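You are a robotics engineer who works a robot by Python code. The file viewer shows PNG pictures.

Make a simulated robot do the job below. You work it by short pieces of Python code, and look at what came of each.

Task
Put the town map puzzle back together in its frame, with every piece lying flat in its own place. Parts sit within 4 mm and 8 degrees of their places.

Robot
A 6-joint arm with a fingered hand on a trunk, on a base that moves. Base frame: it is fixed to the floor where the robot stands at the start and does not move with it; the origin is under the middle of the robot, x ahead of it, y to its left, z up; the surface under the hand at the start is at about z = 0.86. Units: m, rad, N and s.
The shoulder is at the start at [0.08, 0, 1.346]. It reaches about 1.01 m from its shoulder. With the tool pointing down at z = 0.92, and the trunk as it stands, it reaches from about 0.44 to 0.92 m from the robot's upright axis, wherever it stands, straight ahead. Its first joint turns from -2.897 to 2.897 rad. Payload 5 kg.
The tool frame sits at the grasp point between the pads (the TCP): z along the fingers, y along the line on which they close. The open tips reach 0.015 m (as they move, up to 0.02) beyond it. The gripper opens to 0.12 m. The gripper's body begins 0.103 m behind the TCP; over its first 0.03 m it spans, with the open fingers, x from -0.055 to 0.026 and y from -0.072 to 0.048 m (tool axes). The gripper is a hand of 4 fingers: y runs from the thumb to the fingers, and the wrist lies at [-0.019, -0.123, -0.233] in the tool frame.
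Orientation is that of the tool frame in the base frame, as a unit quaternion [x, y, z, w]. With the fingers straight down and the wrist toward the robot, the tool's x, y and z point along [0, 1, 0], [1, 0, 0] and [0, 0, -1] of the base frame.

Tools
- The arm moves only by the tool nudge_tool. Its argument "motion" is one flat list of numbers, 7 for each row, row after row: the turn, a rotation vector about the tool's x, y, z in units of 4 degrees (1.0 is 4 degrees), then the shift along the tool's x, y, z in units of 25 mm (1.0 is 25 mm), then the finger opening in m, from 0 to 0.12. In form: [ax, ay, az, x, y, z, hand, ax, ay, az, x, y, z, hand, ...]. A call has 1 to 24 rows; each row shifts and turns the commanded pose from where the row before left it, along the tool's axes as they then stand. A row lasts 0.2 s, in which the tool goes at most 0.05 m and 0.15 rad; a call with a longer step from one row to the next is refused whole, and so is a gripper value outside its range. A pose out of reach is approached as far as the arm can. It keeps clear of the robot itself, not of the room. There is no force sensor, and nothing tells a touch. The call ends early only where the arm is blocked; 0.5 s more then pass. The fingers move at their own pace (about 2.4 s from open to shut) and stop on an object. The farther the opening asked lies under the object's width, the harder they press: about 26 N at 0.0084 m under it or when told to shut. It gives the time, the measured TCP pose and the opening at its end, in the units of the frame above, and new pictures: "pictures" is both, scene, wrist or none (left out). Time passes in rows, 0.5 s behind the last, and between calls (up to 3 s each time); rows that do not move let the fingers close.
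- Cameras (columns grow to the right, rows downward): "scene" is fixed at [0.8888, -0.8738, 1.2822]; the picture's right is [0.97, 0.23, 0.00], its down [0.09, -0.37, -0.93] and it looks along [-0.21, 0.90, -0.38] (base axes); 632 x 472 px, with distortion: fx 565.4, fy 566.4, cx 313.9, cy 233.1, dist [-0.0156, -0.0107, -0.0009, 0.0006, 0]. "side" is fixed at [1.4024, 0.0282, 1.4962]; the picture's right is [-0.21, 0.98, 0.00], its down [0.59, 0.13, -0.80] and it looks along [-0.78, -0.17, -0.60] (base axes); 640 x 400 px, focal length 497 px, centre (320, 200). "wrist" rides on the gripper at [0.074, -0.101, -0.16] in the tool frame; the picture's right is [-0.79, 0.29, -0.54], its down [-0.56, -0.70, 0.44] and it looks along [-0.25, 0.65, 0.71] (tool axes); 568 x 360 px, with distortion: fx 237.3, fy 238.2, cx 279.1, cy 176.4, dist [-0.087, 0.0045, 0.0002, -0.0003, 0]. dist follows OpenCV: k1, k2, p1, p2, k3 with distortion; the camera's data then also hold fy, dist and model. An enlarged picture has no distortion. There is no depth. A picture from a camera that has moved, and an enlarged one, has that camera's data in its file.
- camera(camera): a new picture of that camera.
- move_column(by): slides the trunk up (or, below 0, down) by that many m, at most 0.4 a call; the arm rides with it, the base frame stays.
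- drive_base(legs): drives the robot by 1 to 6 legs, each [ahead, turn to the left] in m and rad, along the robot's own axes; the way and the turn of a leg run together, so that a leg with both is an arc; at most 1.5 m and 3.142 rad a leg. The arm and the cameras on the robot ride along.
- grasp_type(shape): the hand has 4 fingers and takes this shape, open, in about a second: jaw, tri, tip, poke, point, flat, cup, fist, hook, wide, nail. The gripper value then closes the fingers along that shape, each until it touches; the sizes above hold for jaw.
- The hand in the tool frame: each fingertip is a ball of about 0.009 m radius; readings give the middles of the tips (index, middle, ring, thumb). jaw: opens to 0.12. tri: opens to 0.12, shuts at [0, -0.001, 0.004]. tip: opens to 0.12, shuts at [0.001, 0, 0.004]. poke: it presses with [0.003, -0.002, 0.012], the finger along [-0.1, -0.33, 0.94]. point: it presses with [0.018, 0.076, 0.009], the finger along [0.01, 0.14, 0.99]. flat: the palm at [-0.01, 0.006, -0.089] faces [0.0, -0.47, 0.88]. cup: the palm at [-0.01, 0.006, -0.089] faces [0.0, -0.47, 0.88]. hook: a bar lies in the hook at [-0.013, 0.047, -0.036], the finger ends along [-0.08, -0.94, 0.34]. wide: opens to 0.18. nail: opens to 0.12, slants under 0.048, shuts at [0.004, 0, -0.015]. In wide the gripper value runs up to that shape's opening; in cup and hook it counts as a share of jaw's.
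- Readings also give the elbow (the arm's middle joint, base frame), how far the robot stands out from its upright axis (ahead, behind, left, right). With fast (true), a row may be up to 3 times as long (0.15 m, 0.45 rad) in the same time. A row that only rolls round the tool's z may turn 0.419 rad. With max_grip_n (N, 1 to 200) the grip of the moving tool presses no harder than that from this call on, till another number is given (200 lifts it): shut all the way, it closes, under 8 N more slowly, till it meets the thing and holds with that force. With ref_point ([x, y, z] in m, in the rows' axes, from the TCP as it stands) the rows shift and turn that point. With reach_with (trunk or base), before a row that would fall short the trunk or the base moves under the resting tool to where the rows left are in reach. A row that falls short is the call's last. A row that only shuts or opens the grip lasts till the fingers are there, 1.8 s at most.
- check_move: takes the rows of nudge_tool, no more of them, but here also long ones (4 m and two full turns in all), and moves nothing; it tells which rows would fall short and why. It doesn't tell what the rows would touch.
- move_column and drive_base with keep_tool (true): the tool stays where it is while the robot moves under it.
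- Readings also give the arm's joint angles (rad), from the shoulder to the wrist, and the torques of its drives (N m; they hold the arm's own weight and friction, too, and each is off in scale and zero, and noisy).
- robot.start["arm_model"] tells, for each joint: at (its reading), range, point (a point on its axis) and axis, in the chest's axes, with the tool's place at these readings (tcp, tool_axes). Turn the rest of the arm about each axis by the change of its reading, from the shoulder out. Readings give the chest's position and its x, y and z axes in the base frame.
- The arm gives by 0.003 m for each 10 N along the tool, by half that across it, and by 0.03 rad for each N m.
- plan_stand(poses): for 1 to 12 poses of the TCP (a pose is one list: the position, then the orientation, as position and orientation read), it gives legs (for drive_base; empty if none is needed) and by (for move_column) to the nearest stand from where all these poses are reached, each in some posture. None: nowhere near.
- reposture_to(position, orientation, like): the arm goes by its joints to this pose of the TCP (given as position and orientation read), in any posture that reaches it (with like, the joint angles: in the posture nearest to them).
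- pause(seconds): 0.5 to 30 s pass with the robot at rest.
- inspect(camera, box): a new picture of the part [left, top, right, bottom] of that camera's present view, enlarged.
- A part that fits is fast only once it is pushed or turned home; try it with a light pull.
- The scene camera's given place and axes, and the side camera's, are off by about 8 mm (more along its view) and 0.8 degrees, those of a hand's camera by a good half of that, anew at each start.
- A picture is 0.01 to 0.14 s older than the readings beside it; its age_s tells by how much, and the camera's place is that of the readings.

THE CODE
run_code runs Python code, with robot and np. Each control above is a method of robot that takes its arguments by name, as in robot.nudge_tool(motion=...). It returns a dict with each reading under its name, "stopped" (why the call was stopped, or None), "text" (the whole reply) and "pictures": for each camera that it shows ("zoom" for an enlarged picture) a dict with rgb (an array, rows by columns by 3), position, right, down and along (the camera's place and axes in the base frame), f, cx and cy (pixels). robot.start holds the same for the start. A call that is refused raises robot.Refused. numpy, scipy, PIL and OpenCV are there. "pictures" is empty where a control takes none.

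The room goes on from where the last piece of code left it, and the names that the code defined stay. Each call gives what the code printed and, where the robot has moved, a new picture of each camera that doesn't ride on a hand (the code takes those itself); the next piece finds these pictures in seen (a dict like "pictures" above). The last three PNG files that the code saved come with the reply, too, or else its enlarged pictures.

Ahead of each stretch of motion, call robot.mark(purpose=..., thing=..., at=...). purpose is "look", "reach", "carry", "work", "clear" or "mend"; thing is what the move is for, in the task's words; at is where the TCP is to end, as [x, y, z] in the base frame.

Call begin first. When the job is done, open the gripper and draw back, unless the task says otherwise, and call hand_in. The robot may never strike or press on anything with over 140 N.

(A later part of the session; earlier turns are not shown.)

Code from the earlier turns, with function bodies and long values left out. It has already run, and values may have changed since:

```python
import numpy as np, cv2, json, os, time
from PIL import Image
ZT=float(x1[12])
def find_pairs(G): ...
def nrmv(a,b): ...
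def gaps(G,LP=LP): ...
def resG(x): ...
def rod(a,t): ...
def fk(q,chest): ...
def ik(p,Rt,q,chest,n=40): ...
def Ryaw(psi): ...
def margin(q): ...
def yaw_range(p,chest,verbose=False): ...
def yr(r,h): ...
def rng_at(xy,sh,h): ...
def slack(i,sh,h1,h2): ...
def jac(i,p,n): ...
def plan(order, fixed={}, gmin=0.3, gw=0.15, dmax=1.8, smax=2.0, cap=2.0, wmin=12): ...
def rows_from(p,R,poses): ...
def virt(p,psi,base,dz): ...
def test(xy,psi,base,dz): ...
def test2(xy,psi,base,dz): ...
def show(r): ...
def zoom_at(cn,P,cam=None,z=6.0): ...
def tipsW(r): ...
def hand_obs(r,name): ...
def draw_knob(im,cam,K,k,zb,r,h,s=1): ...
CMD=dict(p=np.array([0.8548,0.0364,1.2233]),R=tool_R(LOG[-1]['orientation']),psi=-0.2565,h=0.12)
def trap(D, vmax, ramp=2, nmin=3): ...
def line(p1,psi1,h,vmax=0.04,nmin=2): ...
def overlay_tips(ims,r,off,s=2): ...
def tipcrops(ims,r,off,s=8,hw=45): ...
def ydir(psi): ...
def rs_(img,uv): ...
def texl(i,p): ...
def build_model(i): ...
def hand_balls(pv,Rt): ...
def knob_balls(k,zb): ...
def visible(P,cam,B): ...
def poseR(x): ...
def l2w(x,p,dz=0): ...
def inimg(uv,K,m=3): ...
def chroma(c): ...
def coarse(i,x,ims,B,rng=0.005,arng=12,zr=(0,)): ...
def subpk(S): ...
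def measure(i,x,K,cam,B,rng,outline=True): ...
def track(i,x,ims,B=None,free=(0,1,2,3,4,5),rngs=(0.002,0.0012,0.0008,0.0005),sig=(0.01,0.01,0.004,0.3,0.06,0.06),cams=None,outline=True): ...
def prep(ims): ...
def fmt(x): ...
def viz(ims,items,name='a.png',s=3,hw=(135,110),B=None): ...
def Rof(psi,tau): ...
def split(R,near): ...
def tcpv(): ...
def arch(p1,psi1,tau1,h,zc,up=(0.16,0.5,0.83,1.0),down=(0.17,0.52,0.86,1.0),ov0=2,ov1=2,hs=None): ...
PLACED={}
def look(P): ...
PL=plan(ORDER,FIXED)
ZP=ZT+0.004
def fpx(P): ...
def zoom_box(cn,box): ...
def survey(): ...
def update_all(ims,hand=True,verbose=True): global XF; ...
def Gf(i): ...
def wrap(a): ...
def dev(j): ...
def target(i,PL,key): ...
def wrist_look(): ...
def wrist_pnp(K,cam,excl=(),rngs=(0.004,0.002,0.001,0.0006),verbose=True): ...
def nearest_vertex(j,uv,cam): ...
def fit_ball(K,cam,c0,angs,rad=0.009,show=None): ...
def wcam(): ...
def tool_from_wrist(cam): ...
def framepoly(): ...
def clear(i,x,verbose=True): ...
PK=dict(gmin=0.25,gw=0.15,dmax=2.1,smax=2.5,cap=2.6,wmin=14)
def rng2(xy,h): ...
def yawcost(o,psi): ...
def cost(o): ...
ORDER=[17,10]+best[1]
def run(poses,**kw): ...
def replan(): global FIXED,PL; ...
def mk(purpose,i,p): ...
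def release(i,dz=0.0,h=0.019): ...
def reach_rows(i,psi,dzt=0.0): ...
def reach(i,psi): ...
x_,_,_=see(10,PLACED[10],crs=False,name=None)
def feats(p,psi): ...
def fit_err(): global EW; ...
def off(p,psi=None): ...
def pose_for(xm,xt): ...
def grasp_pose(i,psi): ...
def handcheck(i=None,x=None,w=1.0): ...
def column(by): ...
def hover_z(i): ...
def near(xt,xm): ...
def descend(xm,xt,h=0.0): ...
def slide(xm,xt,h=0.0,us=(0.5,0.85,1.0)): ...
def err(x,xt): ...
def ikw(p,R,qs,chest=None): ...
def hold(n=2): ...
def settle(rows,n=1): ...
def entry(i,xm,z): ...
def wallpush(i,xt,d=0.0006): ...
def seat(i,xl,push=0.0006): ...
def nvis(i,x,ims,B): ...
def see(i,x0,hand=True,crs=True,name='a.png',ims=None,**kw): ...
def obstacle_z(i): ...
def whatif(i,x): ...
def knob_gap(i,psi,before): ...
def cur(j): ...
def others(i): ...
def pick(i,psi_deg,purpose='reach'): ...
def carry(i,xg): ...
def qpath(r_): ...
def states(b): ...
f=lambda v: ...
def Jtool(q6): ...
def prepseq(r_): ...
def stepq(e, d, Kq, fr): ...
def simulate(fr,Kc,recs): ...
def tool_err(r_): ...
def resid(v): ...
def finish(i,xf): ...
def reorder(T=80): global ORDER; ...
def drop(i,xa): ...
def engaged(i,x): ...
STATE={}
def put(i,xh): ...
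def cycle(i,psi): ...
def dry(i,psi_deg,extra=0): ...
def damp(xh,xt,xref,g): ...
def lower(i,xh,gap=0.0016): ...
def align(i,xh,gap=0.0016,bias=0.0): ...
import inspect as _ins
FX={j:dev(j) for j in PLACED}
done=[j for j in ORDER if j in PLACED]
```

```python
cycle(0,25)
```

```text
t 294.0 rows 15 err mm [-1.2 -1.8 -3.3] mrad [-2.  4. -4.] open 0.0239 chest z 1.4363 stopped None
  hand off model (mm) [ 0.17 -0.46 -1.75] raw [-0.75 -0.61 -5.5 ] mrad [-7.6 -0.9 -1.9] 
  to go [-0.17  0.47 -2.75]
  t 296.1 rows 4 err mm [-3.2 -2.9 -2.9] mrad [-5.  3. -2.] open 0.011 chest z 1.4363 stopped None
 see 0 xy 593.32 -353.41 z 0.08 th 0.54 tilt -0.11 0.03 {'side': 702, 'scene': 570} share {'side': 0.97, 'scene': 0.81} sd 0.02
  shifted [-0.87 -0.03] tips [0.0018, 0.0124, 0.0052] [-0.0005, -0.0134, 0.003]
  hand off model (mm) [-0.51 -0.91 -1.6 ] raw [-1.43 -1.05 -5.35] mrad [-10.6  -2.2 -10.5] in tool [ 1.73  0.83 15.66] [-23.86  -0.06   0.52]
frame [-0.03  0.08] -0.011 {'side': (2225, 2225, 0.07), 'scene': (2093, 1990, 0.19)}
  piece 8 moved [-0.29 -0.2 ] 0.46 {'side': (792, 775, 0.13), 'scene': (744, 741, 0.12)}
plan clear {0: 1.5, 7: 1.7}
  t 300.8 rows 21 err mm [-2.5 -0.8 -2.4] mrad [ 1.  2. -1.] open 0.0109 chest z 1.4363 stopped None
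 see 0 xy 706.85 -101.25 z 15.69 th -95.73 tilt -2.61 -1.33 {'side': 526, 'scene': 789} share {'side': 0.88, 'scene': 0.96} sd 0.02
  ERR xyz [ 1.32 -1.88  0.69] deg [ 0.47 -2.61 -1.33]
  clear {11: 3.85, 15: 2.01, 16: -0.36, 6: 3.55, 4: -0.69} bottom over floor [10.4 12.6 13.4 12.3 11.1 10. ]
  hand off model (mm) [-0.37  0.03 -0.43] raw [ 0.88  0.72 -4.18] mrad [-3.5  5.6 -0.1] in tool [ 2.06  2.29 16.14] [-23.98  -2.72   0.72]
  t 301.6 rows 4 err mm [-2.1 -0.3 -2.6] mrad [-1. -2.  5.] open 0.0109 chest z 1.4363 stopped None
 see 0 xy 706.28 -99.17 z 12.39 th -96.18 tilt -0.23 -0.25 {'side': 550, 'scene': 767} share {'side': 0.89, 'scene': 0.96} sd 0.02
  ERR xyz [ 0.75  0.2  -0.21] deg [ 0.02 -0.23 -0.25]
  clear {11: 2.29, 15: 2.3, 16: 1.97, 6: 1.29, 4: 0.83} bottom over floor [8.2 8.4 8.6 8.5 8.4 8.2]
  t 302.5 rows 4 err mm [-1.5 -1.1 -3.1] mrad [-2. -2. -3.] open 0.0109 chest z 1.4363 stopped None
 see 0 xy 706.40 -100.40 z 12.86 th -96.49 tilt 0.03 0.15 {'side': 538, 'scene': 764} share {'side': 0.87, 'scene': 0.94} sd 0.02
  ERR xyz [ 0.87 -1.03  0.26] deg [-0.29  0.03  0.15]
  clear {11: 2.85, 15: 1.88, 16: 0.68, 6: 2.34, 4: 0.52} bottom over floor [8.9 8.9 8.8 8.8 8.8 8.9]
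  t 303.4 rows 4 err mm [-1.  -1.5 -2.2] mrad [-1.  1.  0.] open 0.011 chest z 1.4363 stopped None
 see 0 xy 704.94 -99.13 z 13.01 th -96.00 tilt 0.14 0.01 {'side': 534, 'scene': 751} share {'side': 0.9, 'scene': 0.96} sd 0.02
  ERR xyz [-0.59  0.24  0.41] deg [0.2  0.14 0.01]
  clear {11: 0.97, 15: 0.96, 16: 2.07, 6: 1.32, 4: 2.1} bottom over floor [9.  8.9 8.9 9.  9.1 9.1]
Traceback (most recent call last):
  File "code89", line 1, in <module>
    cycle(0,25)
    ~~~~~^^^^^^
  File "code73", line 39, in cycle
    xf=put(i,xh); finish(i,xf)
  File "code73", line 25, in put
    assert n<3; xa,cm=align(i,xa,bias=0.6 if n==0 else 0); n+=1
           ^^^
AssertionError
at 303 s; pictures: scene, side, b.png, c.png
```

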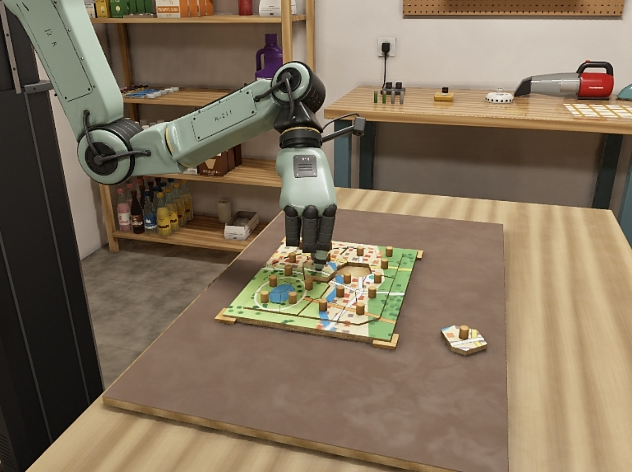

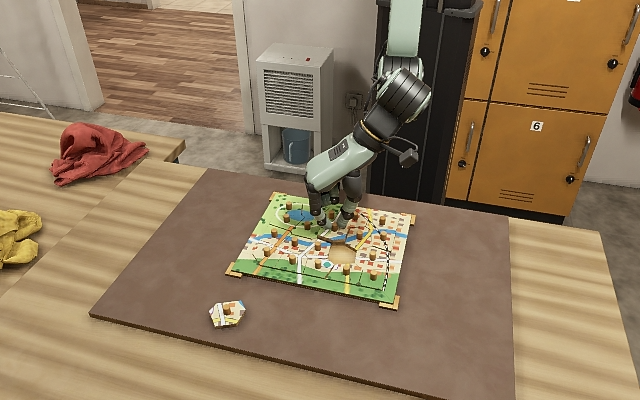

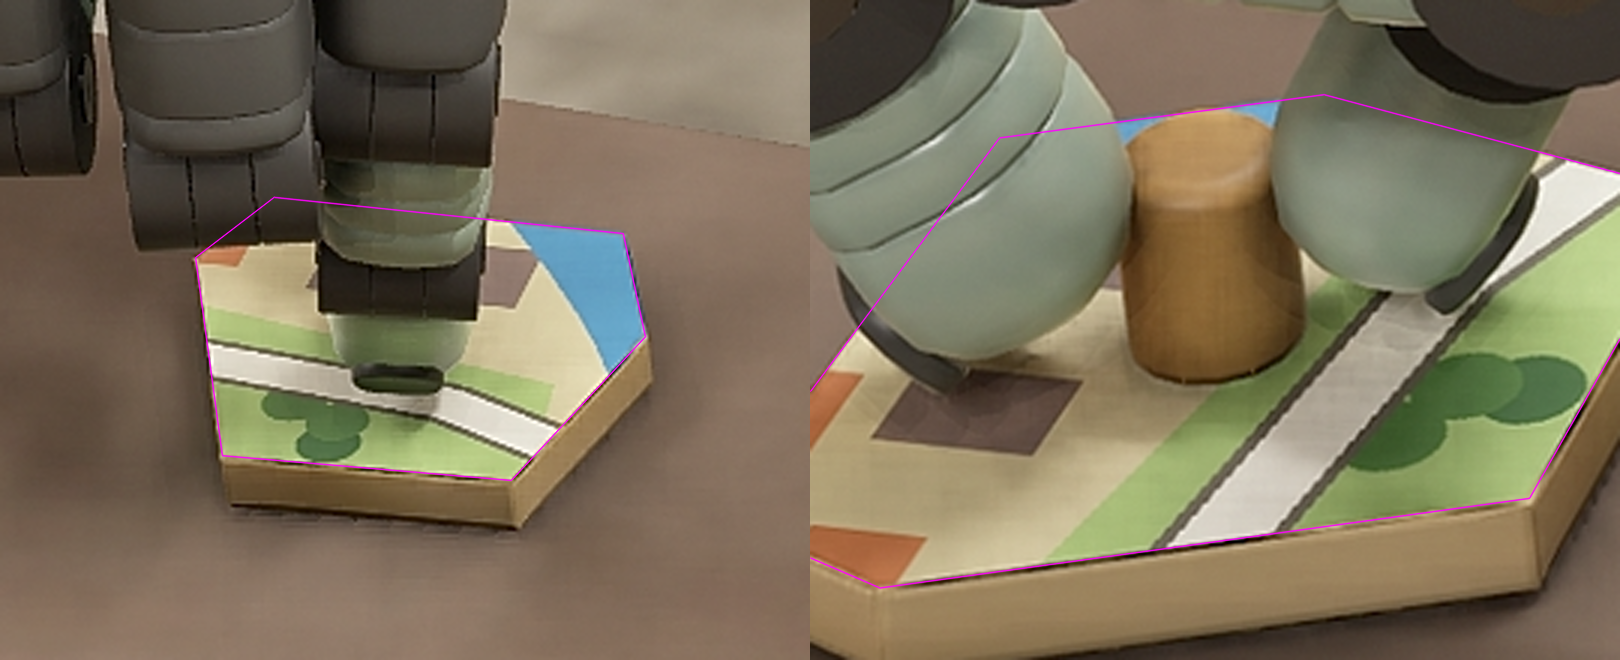

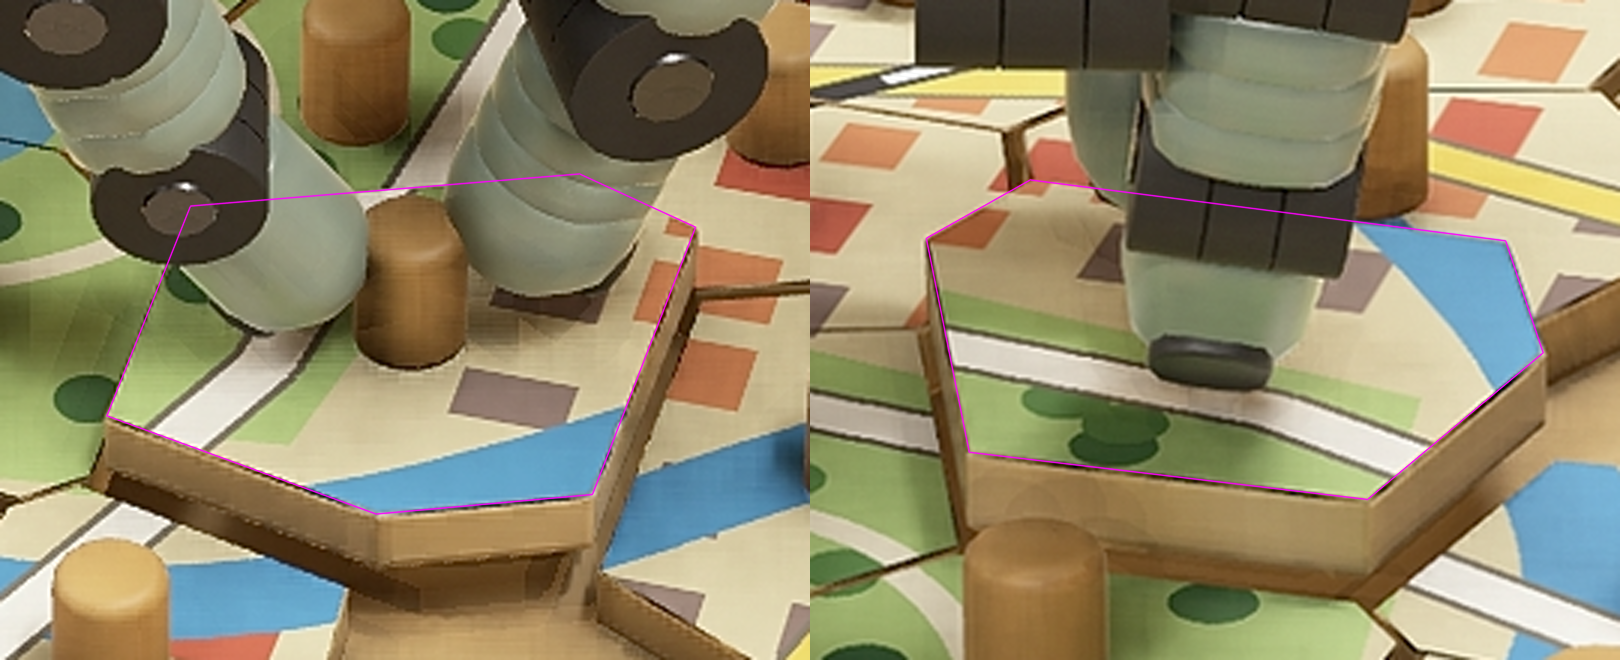

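```python
def drop2(i,xa,dxy):
    dz=ZP+0.0014-xa[2]; p0=CMD['p']
    run(settle([(p0+[dxy[0]*v,dxy[1]*v,dz*u],CMD['psi'],CMD['tau'],0.0) for u,v in ((0.1,0.8),(0.38,1),(0.7,1),(0.93,1),(1.0,1))]))
    xt=xa.copy(); xt[2]+=dz; xt[:2]+=dxy; xl,info,_=see(i,xt,crs=False,name='c.png'); err(xl,xt); clear(i,xl); assert info['ok'][2]>0.5
    return xl
x0_=target(0,PL,'Y'); x0_[2]=ZT+0.013
xa,info,_=see(0,np.r_[0.70494,-0.09913,ZT+0.01301,np.radians(-96.0),0,0],crs=False,name=None)
xl=drop2(0,xa,np.array([0.00042,-0.00025])); STATE['x']=xl; handcheck(0,xl,0); print(engaged(0,xl))
```

```text
see 0 xy 704.96 -99.17 z 12.95 th -96.02 tilt 0.20 -0.03 {'side': 531, 'scene': 739} share {'side': 0.89, 'scene': 0.94} sd 0.02
  t 304.8 rows 6 err mm [-0.4 -0.5 -2.2] mrad [-1.  1.  0.] open 0.0113 chest z 1.4363 stopped None
 see 0 xy 705.48 -99.00 z 5.54 th -93.99 tilt 1.59 0.69 {'side': 539, 'scene': 700} share {'side': 0.91, 'scene': 0.94} sd 0.02
  ERR xyz [0.1  0.42 0.14] deg [2.03 1.38 0.72]
  clear {11: 0.79, 15: 0.75, 16: 1.9, 6: 0.34, 4: 1.04} bottom over floor [2.2 1.  0.5 1.3 2.  2.5]
  hand off model (mm) [ 0.47  0.47 -0.12] raw [ 1.74  1.16 -3.86] mrad [-4.4  3.7  3.6] in tool [ 1.82  2.27 16.09] [-22.25  -1.14   0.5 ]
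True
at 305 s; pictures: scene, side, c.png
```

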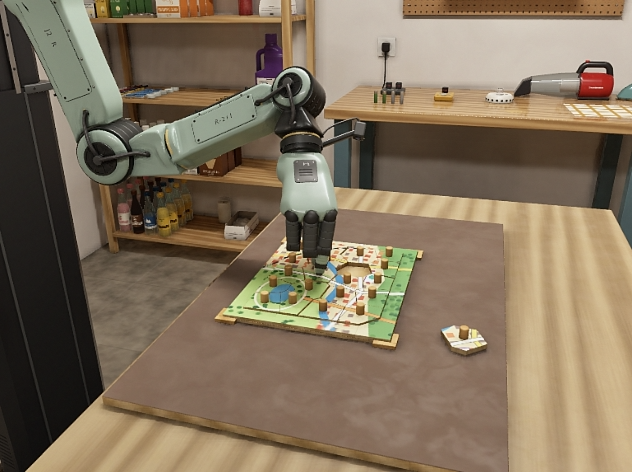

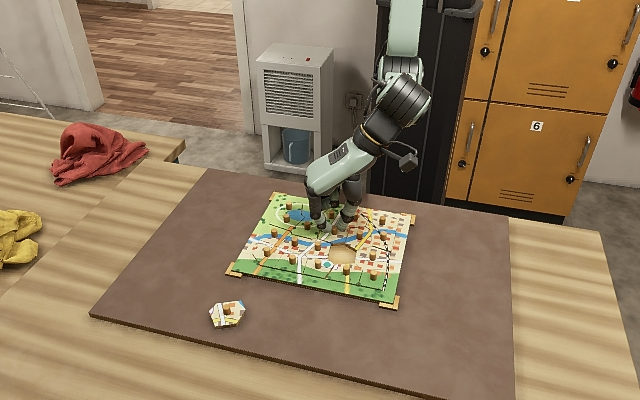

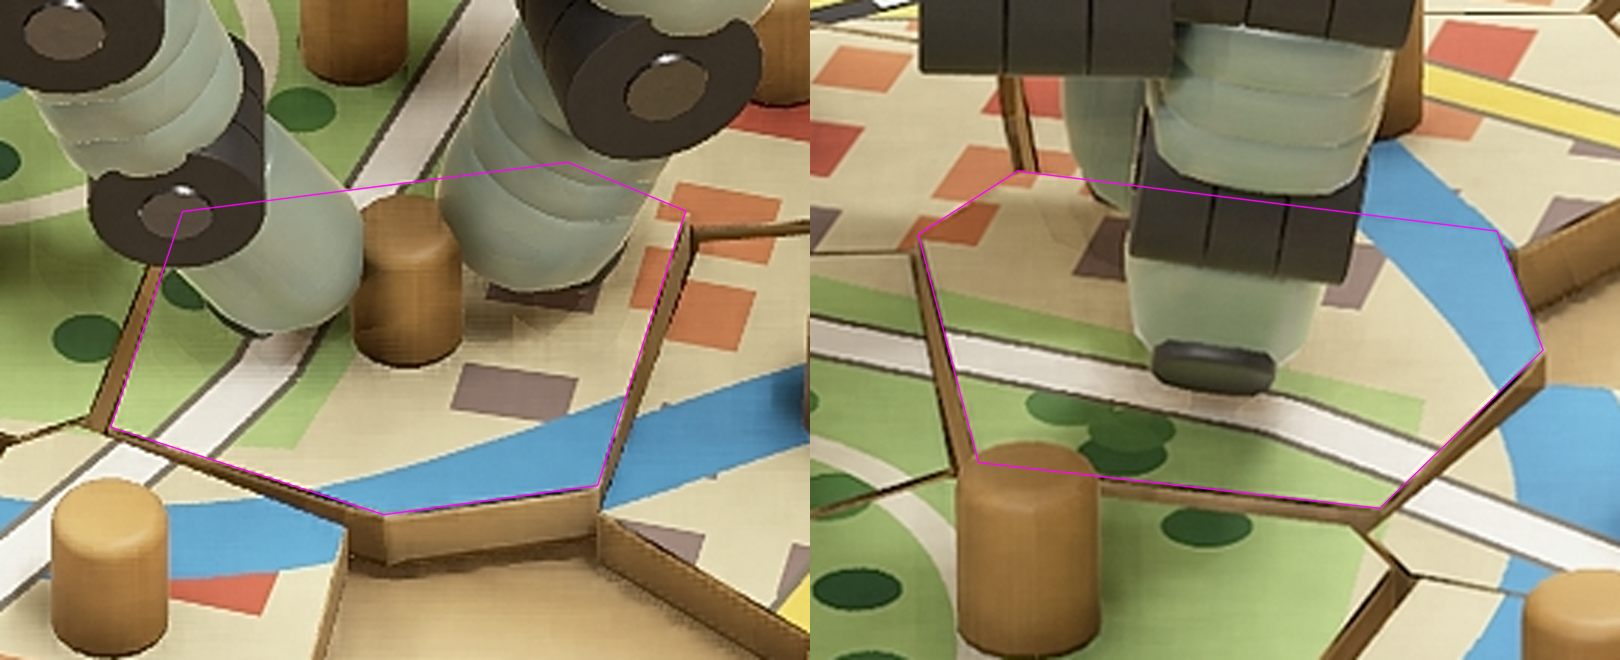

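```python
whatif(0,xl)
xf=seat(0,xl,push=0.0); STATE['x']=xf
whatif(0,xf)
assert engaged(0,xf)
finish(0,xf)
```

```text
whatif cmin 1.08 (plan 1.74) loss 0.66
  t 306.1 rows 4 err mm [-1.3 -2.4 -1.4] mrad [-0.  1.  2.] open 0.0111 chest z 1.4363 stopped None
 see 0 xy 704.60 -100.05 z 5.04 th -95.95 tilt -0.21 -1.64 {'side': 523, 'scene': 669} share {'side': 0.9, 'scene': 0.93} sd 0.02
  ERR xyz [-0.02  0.14  1.04] deg [ 0.25 -0.21 -1.64]
  clear {11: 1.24, 15: 0.51, 16: 1.09, 6: 2.27, 4: 1.93} bottom over floor [0.1 0.7 1.7 1.9 1.6 0.3]
  whatif cmin 1.75 (plan 1.74) loss -0.01
  t 308.3 rows 5 err mm [ 0.7 -2.2 -1.6] mrad [-0. -1.  2.] open 0.0186 chest z 1.4363 stopped None
 see 0 xy 704.84 -100.05 z 4.07 th -95.81 tilt -0.02 -0.00 {'side': 907, 'scene': 929} share {'side': 0.93, 'scene': 0.94} sd 0.01
  clear {11: 1.22, 15: 0.49, 16: 1.07, 6: 2.21, 4: 1.84} bottom over floor [0.1 0.1 0.1 0.1 0.1 0.1]
  PLACED 0 dev mm [-0.65  0.13] deg 0.37
at 308 s; pictures: scene, side, a.png
```

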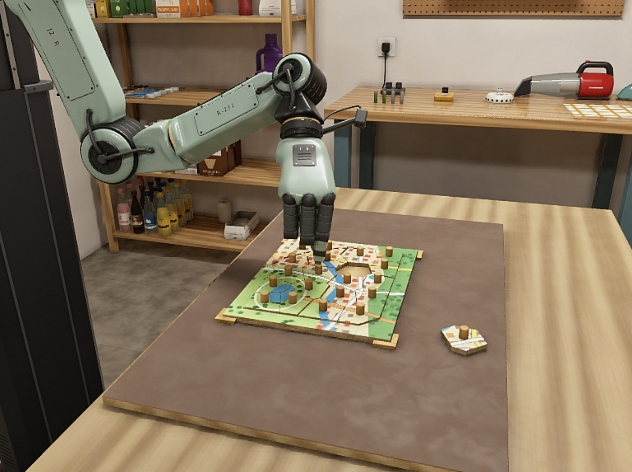

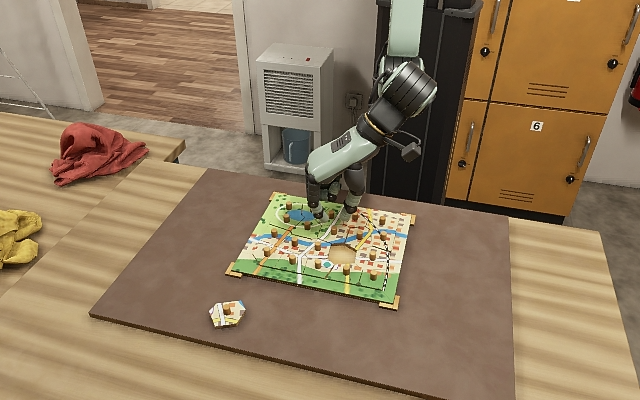

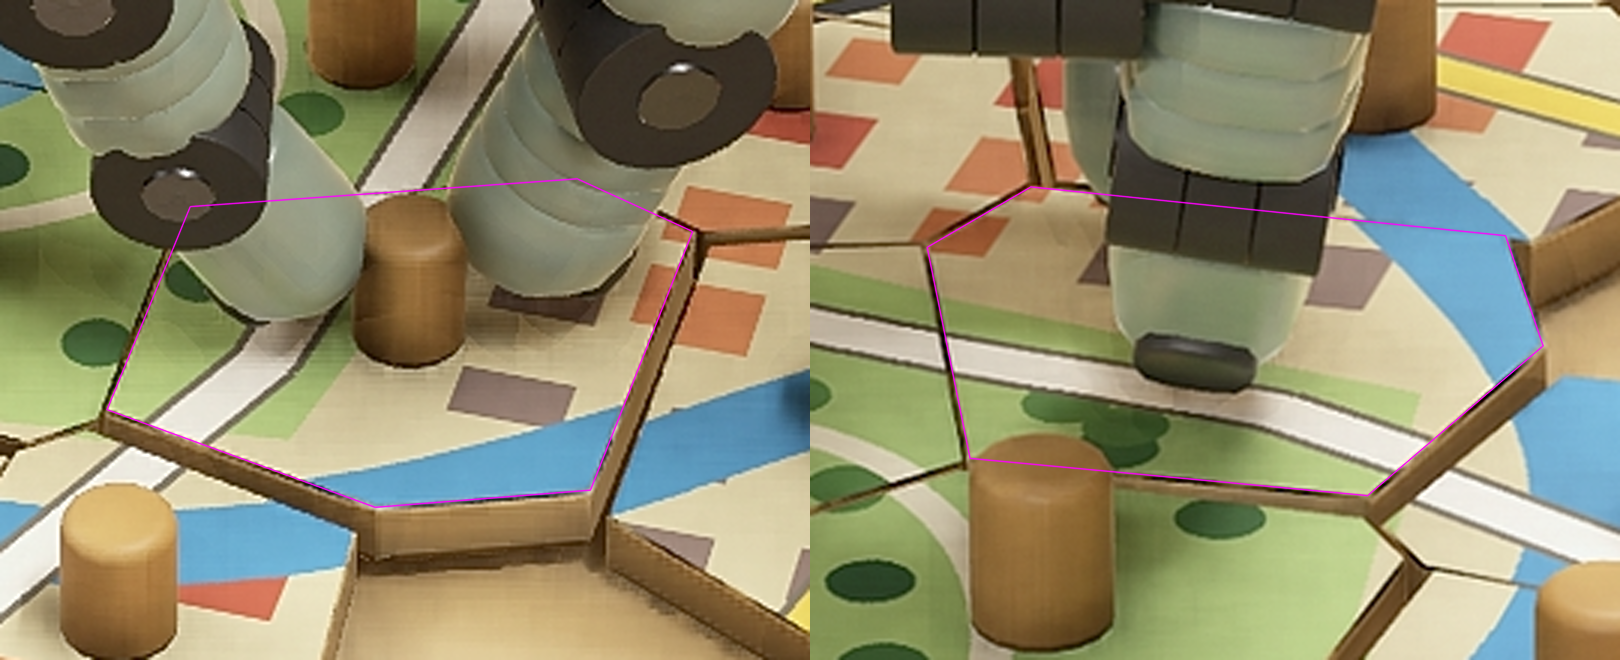

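```python
print(dry(7,-25))
xg=pick(7,-25); sv=survey(); update_all(sv); replan(); xh=carry(7,xg); STATE['x']=xh
```

```text
every row is in reach
  t 311.1 rows 14 err mm [-1.3 -2.2 -2.2] mrad [2. 4. 2.] open 0.0208 chest z 1.4363 stopped None
  hand off model (mm) [ 0.77 -0.79 -0.84] raw [ 0.53 -0.52 -4.59] mrad [-7.5 -1.   0.7] 
  to go [-0.77  0.8  -3.66]
  t 312.9 rows 4 err mm [-0.  -2.  -1.9] mrad [2. 4. 2.] open 0.0064 chest z 1.4363 stopped None
 see 7 xy 924.65 -229.27 z 0.24 th 1.57 tilt -0.28 0.45 {'side': 553, 'scene': 581} share {'side': 0.93, 'scene': 0.88} sd 0.02
  shifted [-0.91  0.21] tips [0.0022, 0.0106, 0.0046] [-0.0003, -0.0151, 0.0034]
  hand off model (mm) [ 1.37 -0.38 -0.85] raw [ 1.13 -0.1  -4.6 ] mrad [-11.9   4.    1.7] in tool [ 0.44 -0.71 15.35] [26.47  0.37  0.28]
frame [-0.04  0.08] -0.012 {'side': (1982, 1975, 0.07), 'scene': (2091, 1985, 0.19)}
  piece 15 moved [ 0.01 -0.17] -0.03 {'side': (903, 897, 0.12), 'scene': (822, 809, 0.18)}
plan clear {7: 1.7}
  t 316.6 rows 18 err mm [-0.5 -1.2 -4.1] mrad [ 0.  5. -2.] open 0.0071 chest z 1.4363 stopped None
 see 7 xy 756.48 -75.60 z 14.31 th 71.42 tilt -0.02 1.03 {'side': 519, 'scene': 650} share {'side': 0.9, 'scene': 0.93} sd 0.02
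  ERR xyz [ 0.1  -0.55 -0.69] deg [ 0.91 -0.02  1.03]
  clear {13: 1.68, 2: 1.94, 1: 1.3, 6: 1.84, 4: 0.86, 0: 1.39} bottom over floor [ 9.8 10.  10.6 10.8 10.7 10. ]
  hand off model (mm) [ 0.4   0.09 -0.7 ] raw [-0.21 -0.59 -3.95] mrad [1.4 0.4 0.7] in tool [ 0.21  0.04 16.18] [27.43  1.09  0.19]
at 317 s; pictures: scene, side, b.png, c.png
```

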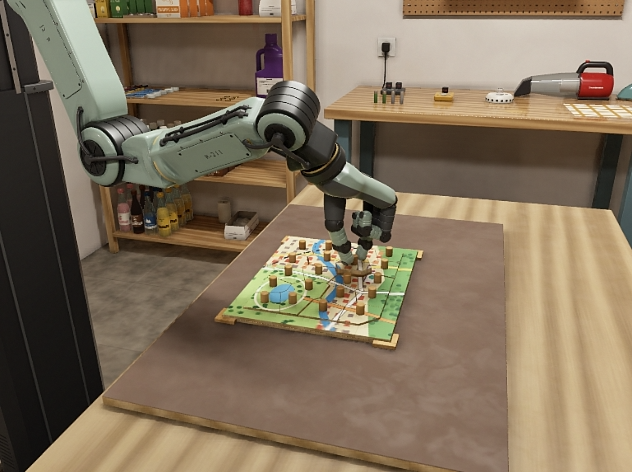

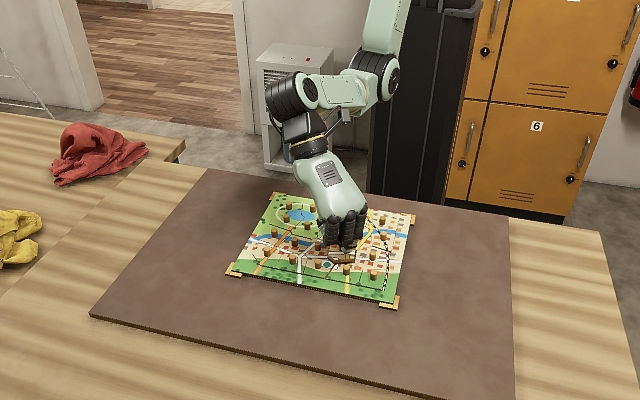

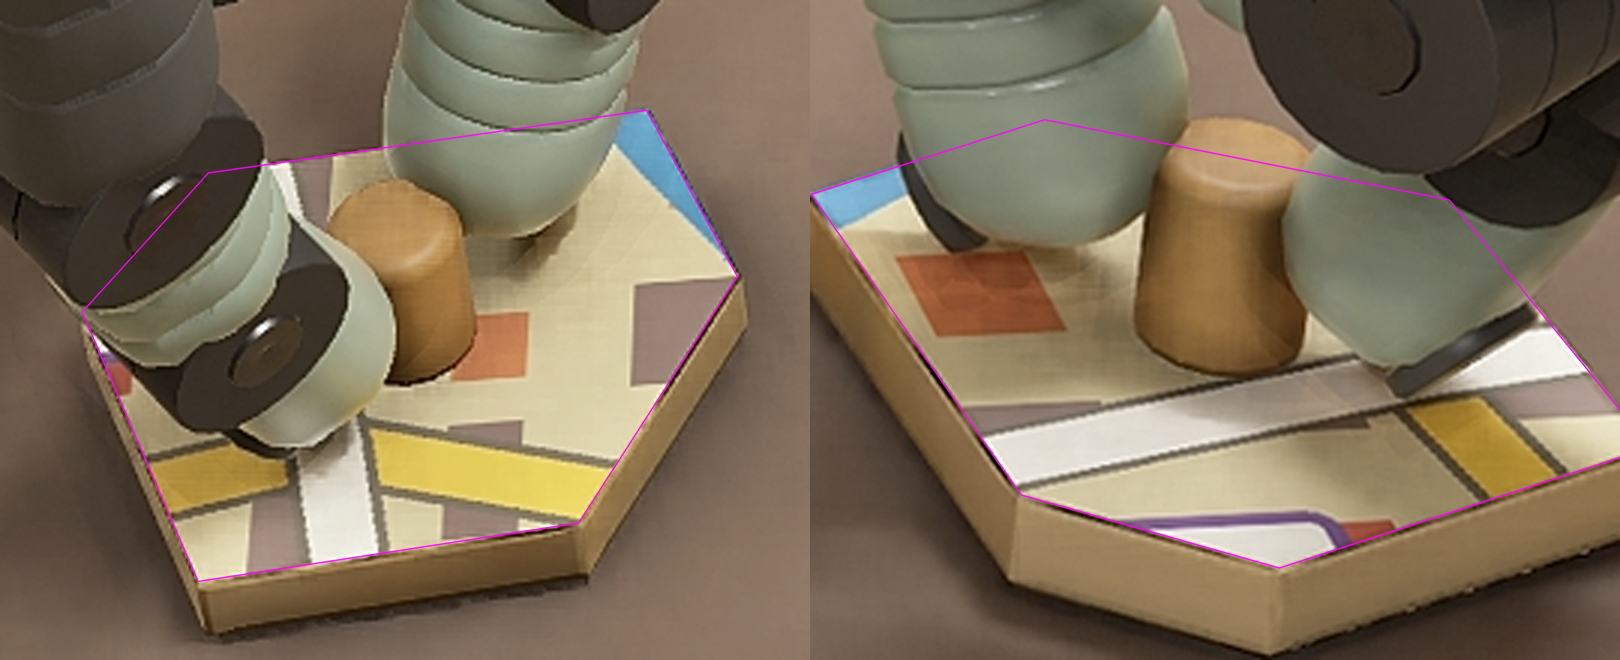

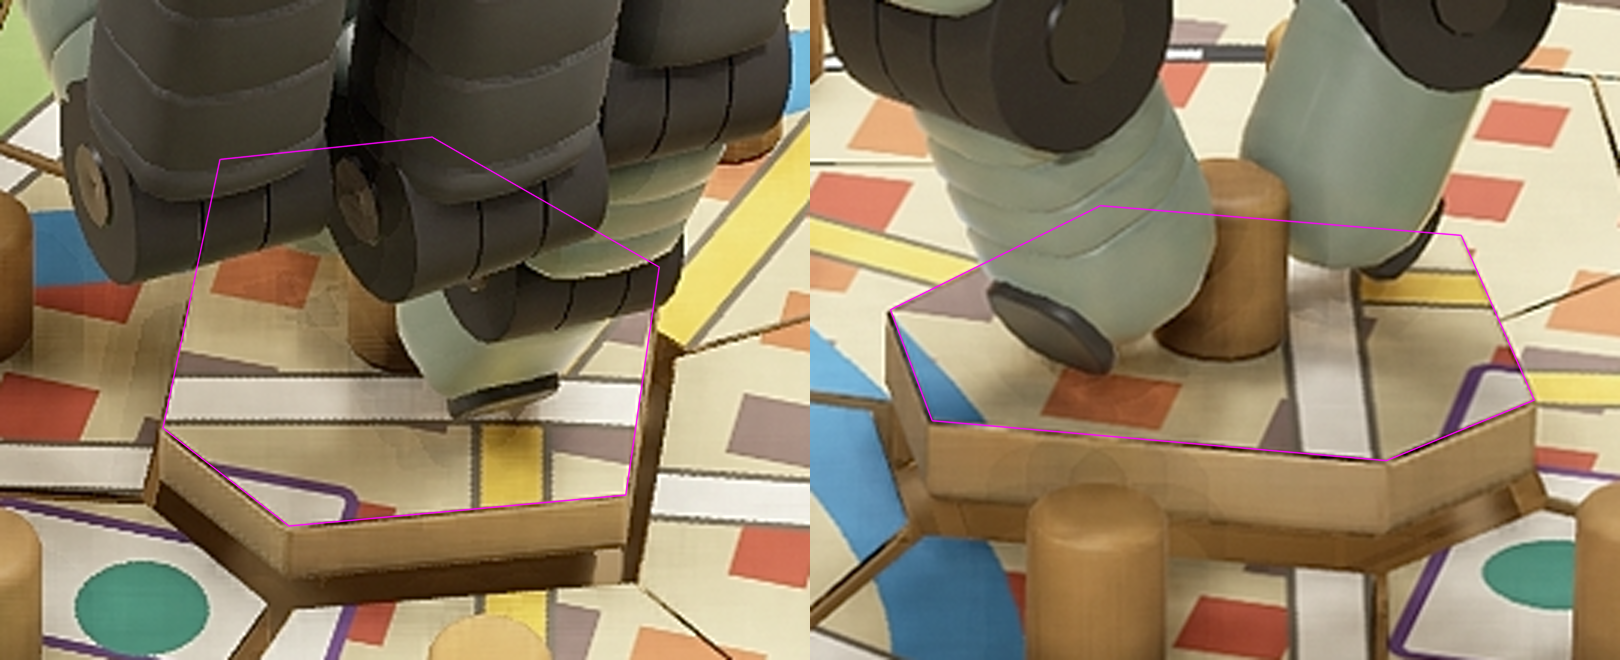

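```python
xa,cm=align(7,xh,bias=0.6); STATE['x']=xa
print(cm)
if cm>=0.9 and np.hypot(xa[4],xa[5])<0.025:
    xt=entry(7,xa,xa[2]); dxy=0.6*(xt[:2]-xa[:2]); 
    xl=drop2(7,xa,dxy); STATE['x']=xl; handcheck(7,xl,0); print(engaged(7,xl))
```

```text
t 317.5 rows 4 err mm [-1.8 -0.1 -2.9] mrad [0. 4. 1.] open 0.0071 chest z 1.4363 stopped None
 see 7 xy 755.68 -75.34 z 12.44 th 70.58 tilt -0.26 -0.12 {'side': 521, 'scene': 640} share {'side': 0.9, 'scene': 0.91} sd 0.02
  ERR xyz [-0.7  -0.28 -0.16] deg [ 0.07 -0.26 -0.12]
  clear {13: 2.44, 2: 1.96, 1: 2.04, 6: 1.34, 4: 1.44, 0: 0.96} bottom over floor [8.5 8.4 8.3 8.4 8.5 8.6]
0.96
  t 318.8 rows 6 err mm [-1.1 -1.9 -2.8] mrad [-1.  6.  1.] open 0.0071 chest z 1.4363 stopped None
 see 7 xy 755.75 -74.80 z 4.82 th 70.69 tilt -0.32 0.03 {'side': 546, 'scene': 578} share {'side': 0.93, 'scene': 0.92} sd 0.02
  ERR xyz [-0.35  0.37 -0.58] deg [ 0.11 -0.06  0.15]
  clear {13: 2.19, 2: 1.39, 1: 2.32, 6: 1.1, 4: 1.93, 0: 1.17} bottom over floor [0.8 0.7 0.7 0.8 1.  0.9]
  hand off model (mm) [-0.64  0.38 -1.16] raw [-1.26 -0.29 -4.42] mrad [-3.1  0.2  2.2] in tool [ 0.23  0.03 16.29] [27.53  1.16  0.18]
True
at 319 s; pictures: scene, side, c.png
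```

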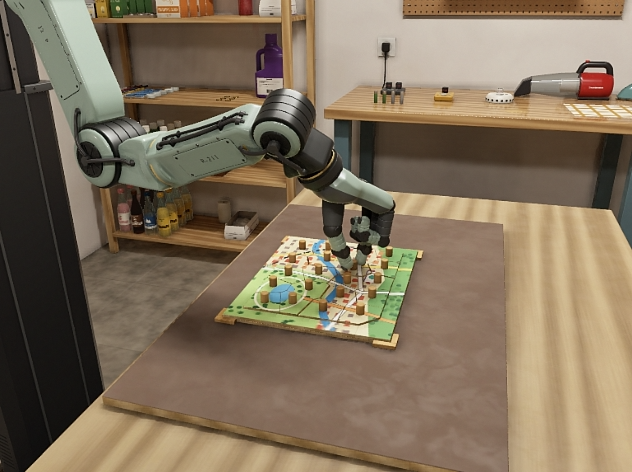

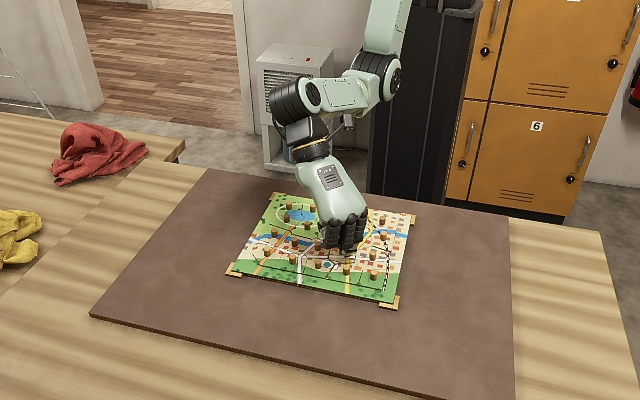

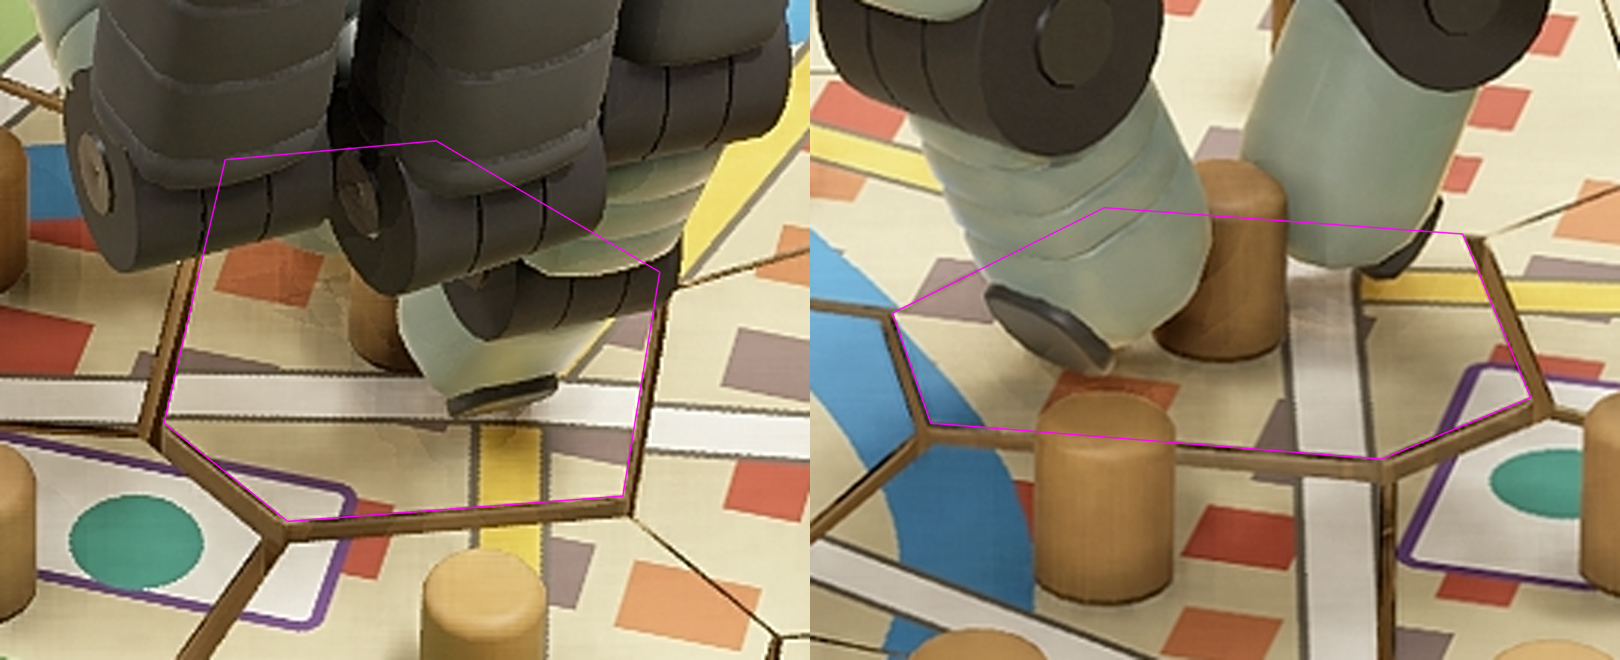

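```python
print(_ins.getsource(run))
p=CMD['p']+[0,0,-0.0006]; a,ta=CMD['psi'],CMD['tau']
path=[(0,0.004,0.019),(0,0.014,0.019),(0,0.030,0.019),(0.006,0.052,0.028),(0.02,0.08,0.038),(0.042,0.108,0.048),(0.068,0.13,0.058),(0.09,0.144,0.066),(0.103,0.15,0.07),(0.108,0.152,0.07)]
rowsF=[(p,a,ta,0.0),(p,a,ta,0.019)]+[(p+[-b,0,d],a,ta,h) for b,d,h in path]
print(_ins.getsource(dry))
```

```text
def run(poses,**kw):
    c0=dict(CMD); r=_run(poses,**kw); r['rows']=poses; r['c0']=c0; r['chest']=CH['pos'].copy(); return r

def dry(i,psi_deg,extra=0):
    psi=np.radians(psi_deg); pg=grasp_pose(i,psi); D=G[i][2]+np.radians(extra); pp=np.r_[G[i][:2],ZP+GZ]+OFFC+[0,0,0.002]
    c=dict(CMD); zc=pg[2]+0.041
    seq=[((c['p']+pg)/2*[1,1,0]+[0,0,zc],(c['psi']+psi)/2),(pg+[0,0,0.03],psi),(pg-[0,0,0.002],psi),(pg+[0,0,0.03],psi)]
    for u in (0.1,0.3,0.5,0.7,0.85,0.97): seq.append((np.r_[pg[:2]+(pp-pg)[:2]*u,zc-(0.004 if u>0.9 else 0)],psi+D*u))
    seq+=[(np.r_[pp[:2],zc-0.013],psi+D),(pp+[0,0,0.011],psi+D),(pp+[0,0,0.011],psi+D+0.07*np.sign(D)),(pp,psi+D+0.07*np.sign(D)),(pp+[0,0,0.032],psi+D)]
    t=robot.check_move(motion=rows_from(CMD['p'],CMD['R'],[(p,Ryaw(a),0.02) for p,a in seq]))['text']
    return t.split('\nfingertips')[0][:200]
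at 319 s; pictures: none, as the robot has not moved
```

```python
t=robot.check_move(motion=rows_from(CMD['p'],CMD['R'],[(q,Ryaw(a_),h) for q,a_,t_,h in rowsF]))['text']; print(t[:200])
assert 'every row is in reach' in t
mk('clear',7,rowsF[-1][0])
r=run(rowsF)
x_,info,sd=see(7,np.r_[xl[:2],ZP,xl[3],0,0],crs=False,name=None)
PLACED[7]=np.r_[x_[:2],ZP,x_[3],0,0]; clear(7,x_)
sv=survey(); update_all(sv)
print('---- final')
for j in sorted(PLACED):
    x_,info,sd=see(j,PLACED[j],crs=False,name=None)
    d=dev(j); print('   piece',j,'dev mm %.2f'%np.hypot(d[0],d[1]),'deg %.2f'%np.degrees(d[2]/25),'dz mm %.2f'%((x_[2]-ZP)*1e3),'tilt deg %.2f'%np.degrees(np.hypot(x_[4],x_[5])))
from PIL import Image
z=robot.inspect(camera='side',box=[215,175,425,320]); Image.fromarray(z['pictures']['zoom']['rgb']).save('f1.png')
z=robot.inspect(camera='scene',box=[205,215,435,360]); Image.fromarray(z['pictures']['zoom']['rgb']).save('f2.png')
```

```text
would fall short: row 11 (row 11: joint 5 at its end (1 is at the shoulder); short by 0.007 m and 0.0 rad; the last pose is in reach with the trunk moved by 0.05 m; with reach_with the robot looks for
Traceback (most recent call last):
  File "code95", line 2, in <module>
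    assert 'every row is in reach' in t
           ^^^^^^^^^^^^^^^^^^^^^^^^^^^^
AssertionError
at 319 s; pictures: scene, side
```

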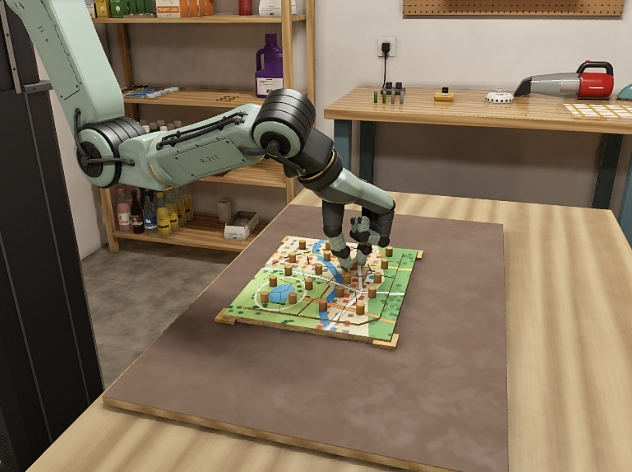

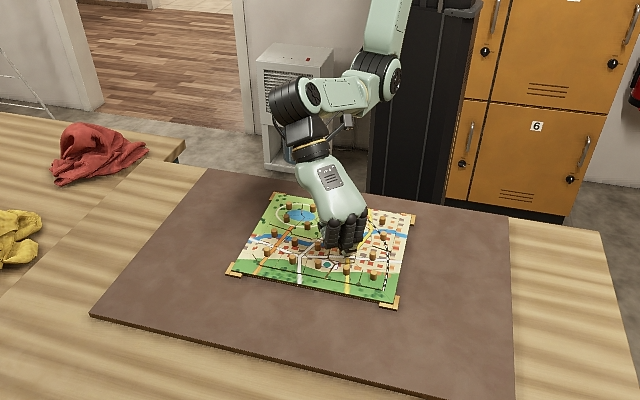

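```python
def retreat(back,up,dpsi):
    rr=[(p,a,ta,0.0),(p,a,ta,0.019)]
    for b,d,h in path:
        u=b/0.108; dz=d if d<=0.03 else 0.03+(d-0.03)*(up-0.03)/0.122
        w=max(0,(d-0.03)/0.122)
        rr.append((p+[-back*u,0,dz],a+np.radians(dpsi)*w,ta,h))
    return rr
for back,up,dp in [(0.108,0.152,-20),(0.108,0.152,-35),(0.06,0.15,0),(0.06,0.15,-20),(0.08,0.13,0),(0.08,0.13,-20),(0.04,0.15,0)]:
    rr=retreat(back,up,dp)
    t=robot.check_move(motion=rows_from(CMD['p'],CMD['R'],[(q,Ryaw(a_),h) for q,a_,t_,h in rr]))['text']; print(back,up,dp,t.split('\nfingertips')[0][:120])
```

```text
0.108 0.152 -20 every row is in reach
0.108 0.152 -35 every row is in reach
0.06 0.15 0 every row is in reach
0.06 0.15 -20 every row is in reach
0.08 0.13 0 every row is in reach
0.08 0.13 -20 every row is in reach
0.04 0.15 0 every row is in reach
at 319 s; pictures: scene, side
```

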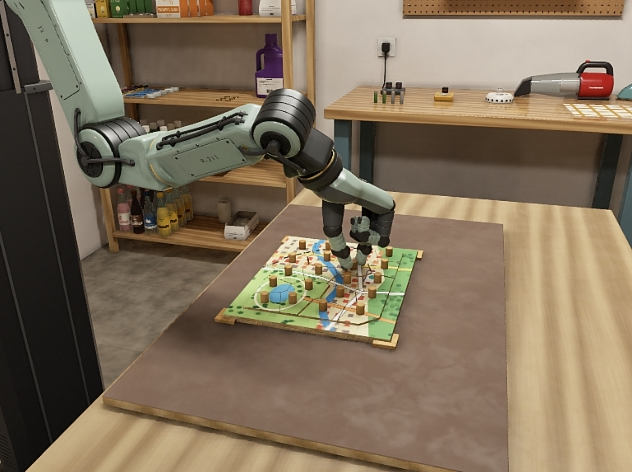

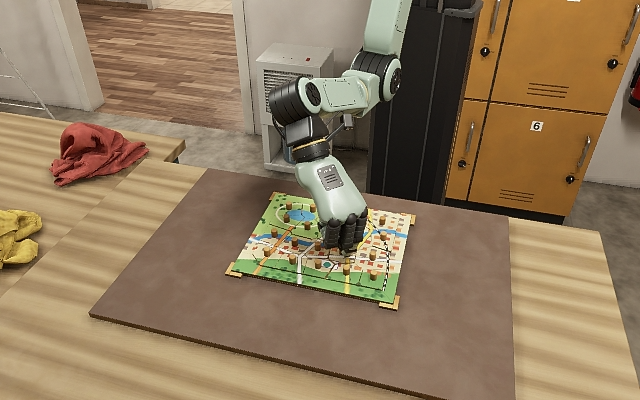

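```python
rowsF=retreat(0.09,0.15,-20)
t=robot.check_move(motion=rows_from(CMD['p'],CMD['R'],[(q,Ryaw(a_),h) for q,a_,t_,h in rowsF]))['text']
assert 'every row is in reach' in t
mk('clear',7,rowsF[-1][0])
r=run(rowsF)
x_,info,sd=see(7,np.r_[xl[:2],ZP,xl[3],0,0],crs=False,name=None)
PLACED[7]=np.r_[x_[:2],ZP,x_[3],0,0]; clear(7,x_)
sv=survey(); update_all(sv)
print('---- final')
for j in sorted(PLACED):
    x_,info,sd=see(j,PLACED[j],crs=False,name=None)
    d=dev(j); print('   piece',j,'dev mm %.2f'%np.hypot(d[0],d[1]),'deg %.2f'%np.degrees(d[2]/25),'dz mm %.2f'%((x_[2]-ZP)*1e3),'tilt deg %.2f'%np.degrees(np.hypot(x_[4],x_[5])))
from PIL import Image
z=robot.inspect(camera='side',box=[215,175,425,320]); Image.fromarray(z['pictures']['zoom']['rgb']).save('f1.png')
z=robot.inspect(camera='scene',box=[205,215,435,360]); Image.fromarray(z['pictures']['zoom']['rgb']).save('f2.png')
```

```text
t 322.7 rows 12 err mm [-0.6 -0.2 -2.3] mrad [-2.  1. -1.] open 0.0647 chest z 1.4363 stopped None
 see 7 xy 755.90 -74.81 z 4.05 th 70.57 tilt -0.00 0.00 {'side': 1094, 'scene': 821} share {'side': 0.98, 'scene': 0.96} sd 0.01
  clear {13: 2.07, 2: 1.41, 1: 2.23, 6: 1.25, 4: 1.99, 0: 1.34} bottom over floor [0.1 0.1 0.1 0.1 0.1 0.1]
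frame [-0.04  0.07] -0.011 {'side': (2226, 2226, 0.07), 'scene': (2095, 1994, 0.19)}
---- final
 see 0 xy 704.84 -100.05 z 4.06 th -95.81 tilt -0.02 -0.00 {'side': 922, 'scene': 950} share {'side': 0.95, 'scene': 0.96} sd 0.01
   piece 0 dev mm 0.71 deg 0.34 dz mm 0.06 tilt deg 0.02
 see 1 xy 798.53 -109.52 z 4.00 th 151.19 tilt -0.03 0.03 {'side': 555, 'scene': 485} share {'side': 0.87, 'scene': 0.85} sd 0.02
   piece 1 dev mm 1.61 deg -0.76 dz mm 0.00 tilt deg 0.04
 see 2 xy 757.15 -19.77 z 4.02 th -14.73 tilt -0.04 0.05 {'side': 1479, 'scene': 1116} share {'side': 0.98, 'scene': 0.94} sd 0.01
   piece 2 dev mm 1.19 deg 0.11 dz mm 0.02 tilt deg 0.07
 see 3 xy 689.23 -196.70 z 4.02 th 87.06 tilt 0.01 0.00 {'side': 539, 'scene': 556} share {'side': 0.93, 'scene': 0.89} sd 0.02
   piece 3 dev mm 1.33 deg 0.02 dz mm 0.02 tilt deg 0.01
 see 4 xy 753.67 -120.15 z 4.06 th 68.10 tilt -0.05 0.02 {'side': 855, 'scene': 796} share {'side': 0.94, 'scene': 0.93} sd 0.01
   piece 4 dev mm 1.52 deg -0.41 dz mm 0.06 tilt deg 0.05
 see 5 xy 735.74 -207.32 z 4.02 th -101.90 tilt 0.02 0.02 {'side': 915, 'scene': 763} share {'side': 0.98, 'scene': 0.95} sd 0.01
   piece 5 dev mm 0.60 deg 0.11 dz mm 0.02 tilt deg 0.03
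 see 6 xy 707.43 -50.74 z 4.01 th 5.31 tilt -0.04 0.02 {'side': 1041, 'scene': 924} share {'side': 0.94, 'scene': 0.94} sd 0.01
   piece 6 dev mm 1.41 deg 0.31 dz mm 0.01 tilt deg 0.04
 see 7 xy 755.86 -74.79 z 4.00 th 70.57 tilt 0.01 0.02 {'side': 1092, 'scene': 820} share {'side': 0.98, 'scene': 0.96} sd 0.01
   piece 7 dev mm 0.49 deg 0.33 dz mm -0.00 tilt deg 0.03
 see 8 xy 751.49 -163.98 z 4.01 th -120.90 tilt -0.05 0.02 {'side': 777, 'scene': 735} share {'side': 0.93, 'scene': 0.94} sd 0.02
   piece 8 dev mm 1.07 deg -0.47 dz mm 0.01 tilt deg 0.06
 see 9 xy 646.82 -153.94 z 4.08 th 153.31 tilt -0.11 -0.00 {'side': 452, 'scene': 404} share {'side': 0.85, 'scene': 0.89} sd 0.03
   piece 9 dev mm 1.02 deg 0.04 dz mm 0.08 tilt deg 0.11
 see 10 xy 656.06 -14.22 z 4.03 th -95.25 tilt -0.05 -0.05 {'side': 931, 'scene': 794} share {'side': 0.96, 'scene': 0.91} sd 0.02
   piece 10 dev mm 0.93 deg 0.27 dz mm 0.03 tilt deg 0.07
 see 11 xy 653.27 -68.07 z 4.03 th 179.33 tilt -0.05 -0.02 {'side': 787, 'scene': 623} share {'side': 0.92, 'scene': 0.96} sd 0.02
   piece 11 dev mm 1.01 deg 0.01 dz mm 0.03 tilt deg 0.06
 see 12 xy 787.52 -205.53 z 4.00 th -73.80 tilt -0.00 0.00 {'side': 821, 'scene': 815} share {'side': 0.96, 'scene': 0.95} sd 0.01
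   piece 12 dev mm 0.57 deg -0.47 dz mm -0.00 tilt deg 0.00
 see 13 xy 802.92 -59.26 z 4.03 th -1.71 tilt -0.03 -0.03 {'side': 664, 'scene': 573} share {'side': 0.92, 'scene': 0.85} sd 0.02
   piece 13 dev mm 0.58 deg 0.31 dz mm 0.03 tilt deg 0.04
 see 14 xy 700.72 -7.18 z 4.00 th -87.56 tilt -0.05 0.00 {'side': 819, 'scene': 772} share {'side': 0.97, 'scene': 0.91} sd 0.01
   piece 14 dev mm 1.20 deg 0.21 dz mm 0.00 tilt deg 0.05
 see 15 xy 659.43 -114.10 z 4.01 th 79.96 tilt 0.00 -0.01 {'side': 892, 'scene': 807} share {'side': 0.95, 'scene': 0.97} sd 0.02
   piece 15 dev mm 1.23 deg -0.05 dz mm 0.01 tilt deg 0.01
 see 16 xy 701.59 -152.17 z 4.02 th -0.14 tilt 0.03 0.01 {'side': 599, 'scene': 599} share {'side': 0.94, 'scene': 0.89} sd 0.02
   piece 16 dev mm 1.26 deg 0.20 dz mm 0.02 tilt deg 0.03
 see 17 xy 649.42 -202.72 z 4.03 th -16.05 tilt -0.06 -0.01 {'side': 684, 'scene': 704} share {'side': 0.92, 'scene': 0.87} sd 0.02
   piece 17 dev mm 0.73 deg 0.01 dz mm 0.03 tilt deg 0.06
 see 18 xy 797.31 -156.06 z 4.02 th 61.44 tilt -0.02 0.00 {'side': 1094, 'scene': 949} share {'side': 0.83, 'scene': 0.79} sd 0.01
   piece 18 dev mm 1.32 deg -0.68 dz mm 0.02 tilt deg 0.02
 see 19 xy 804.87 -12.03 z 4.01 th -85.99 tilt 0.01 -0.05 {'side': 329, 'scene': 321} share {'side': 0.84, 'scene': 0.75} sd 0.03
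   piece 19 dev mm 0.64 deg 0.24 dz mm 0.01 tilt deg 0.05
at 323 s; pictures: scene, side, f1.png, f2.png
```

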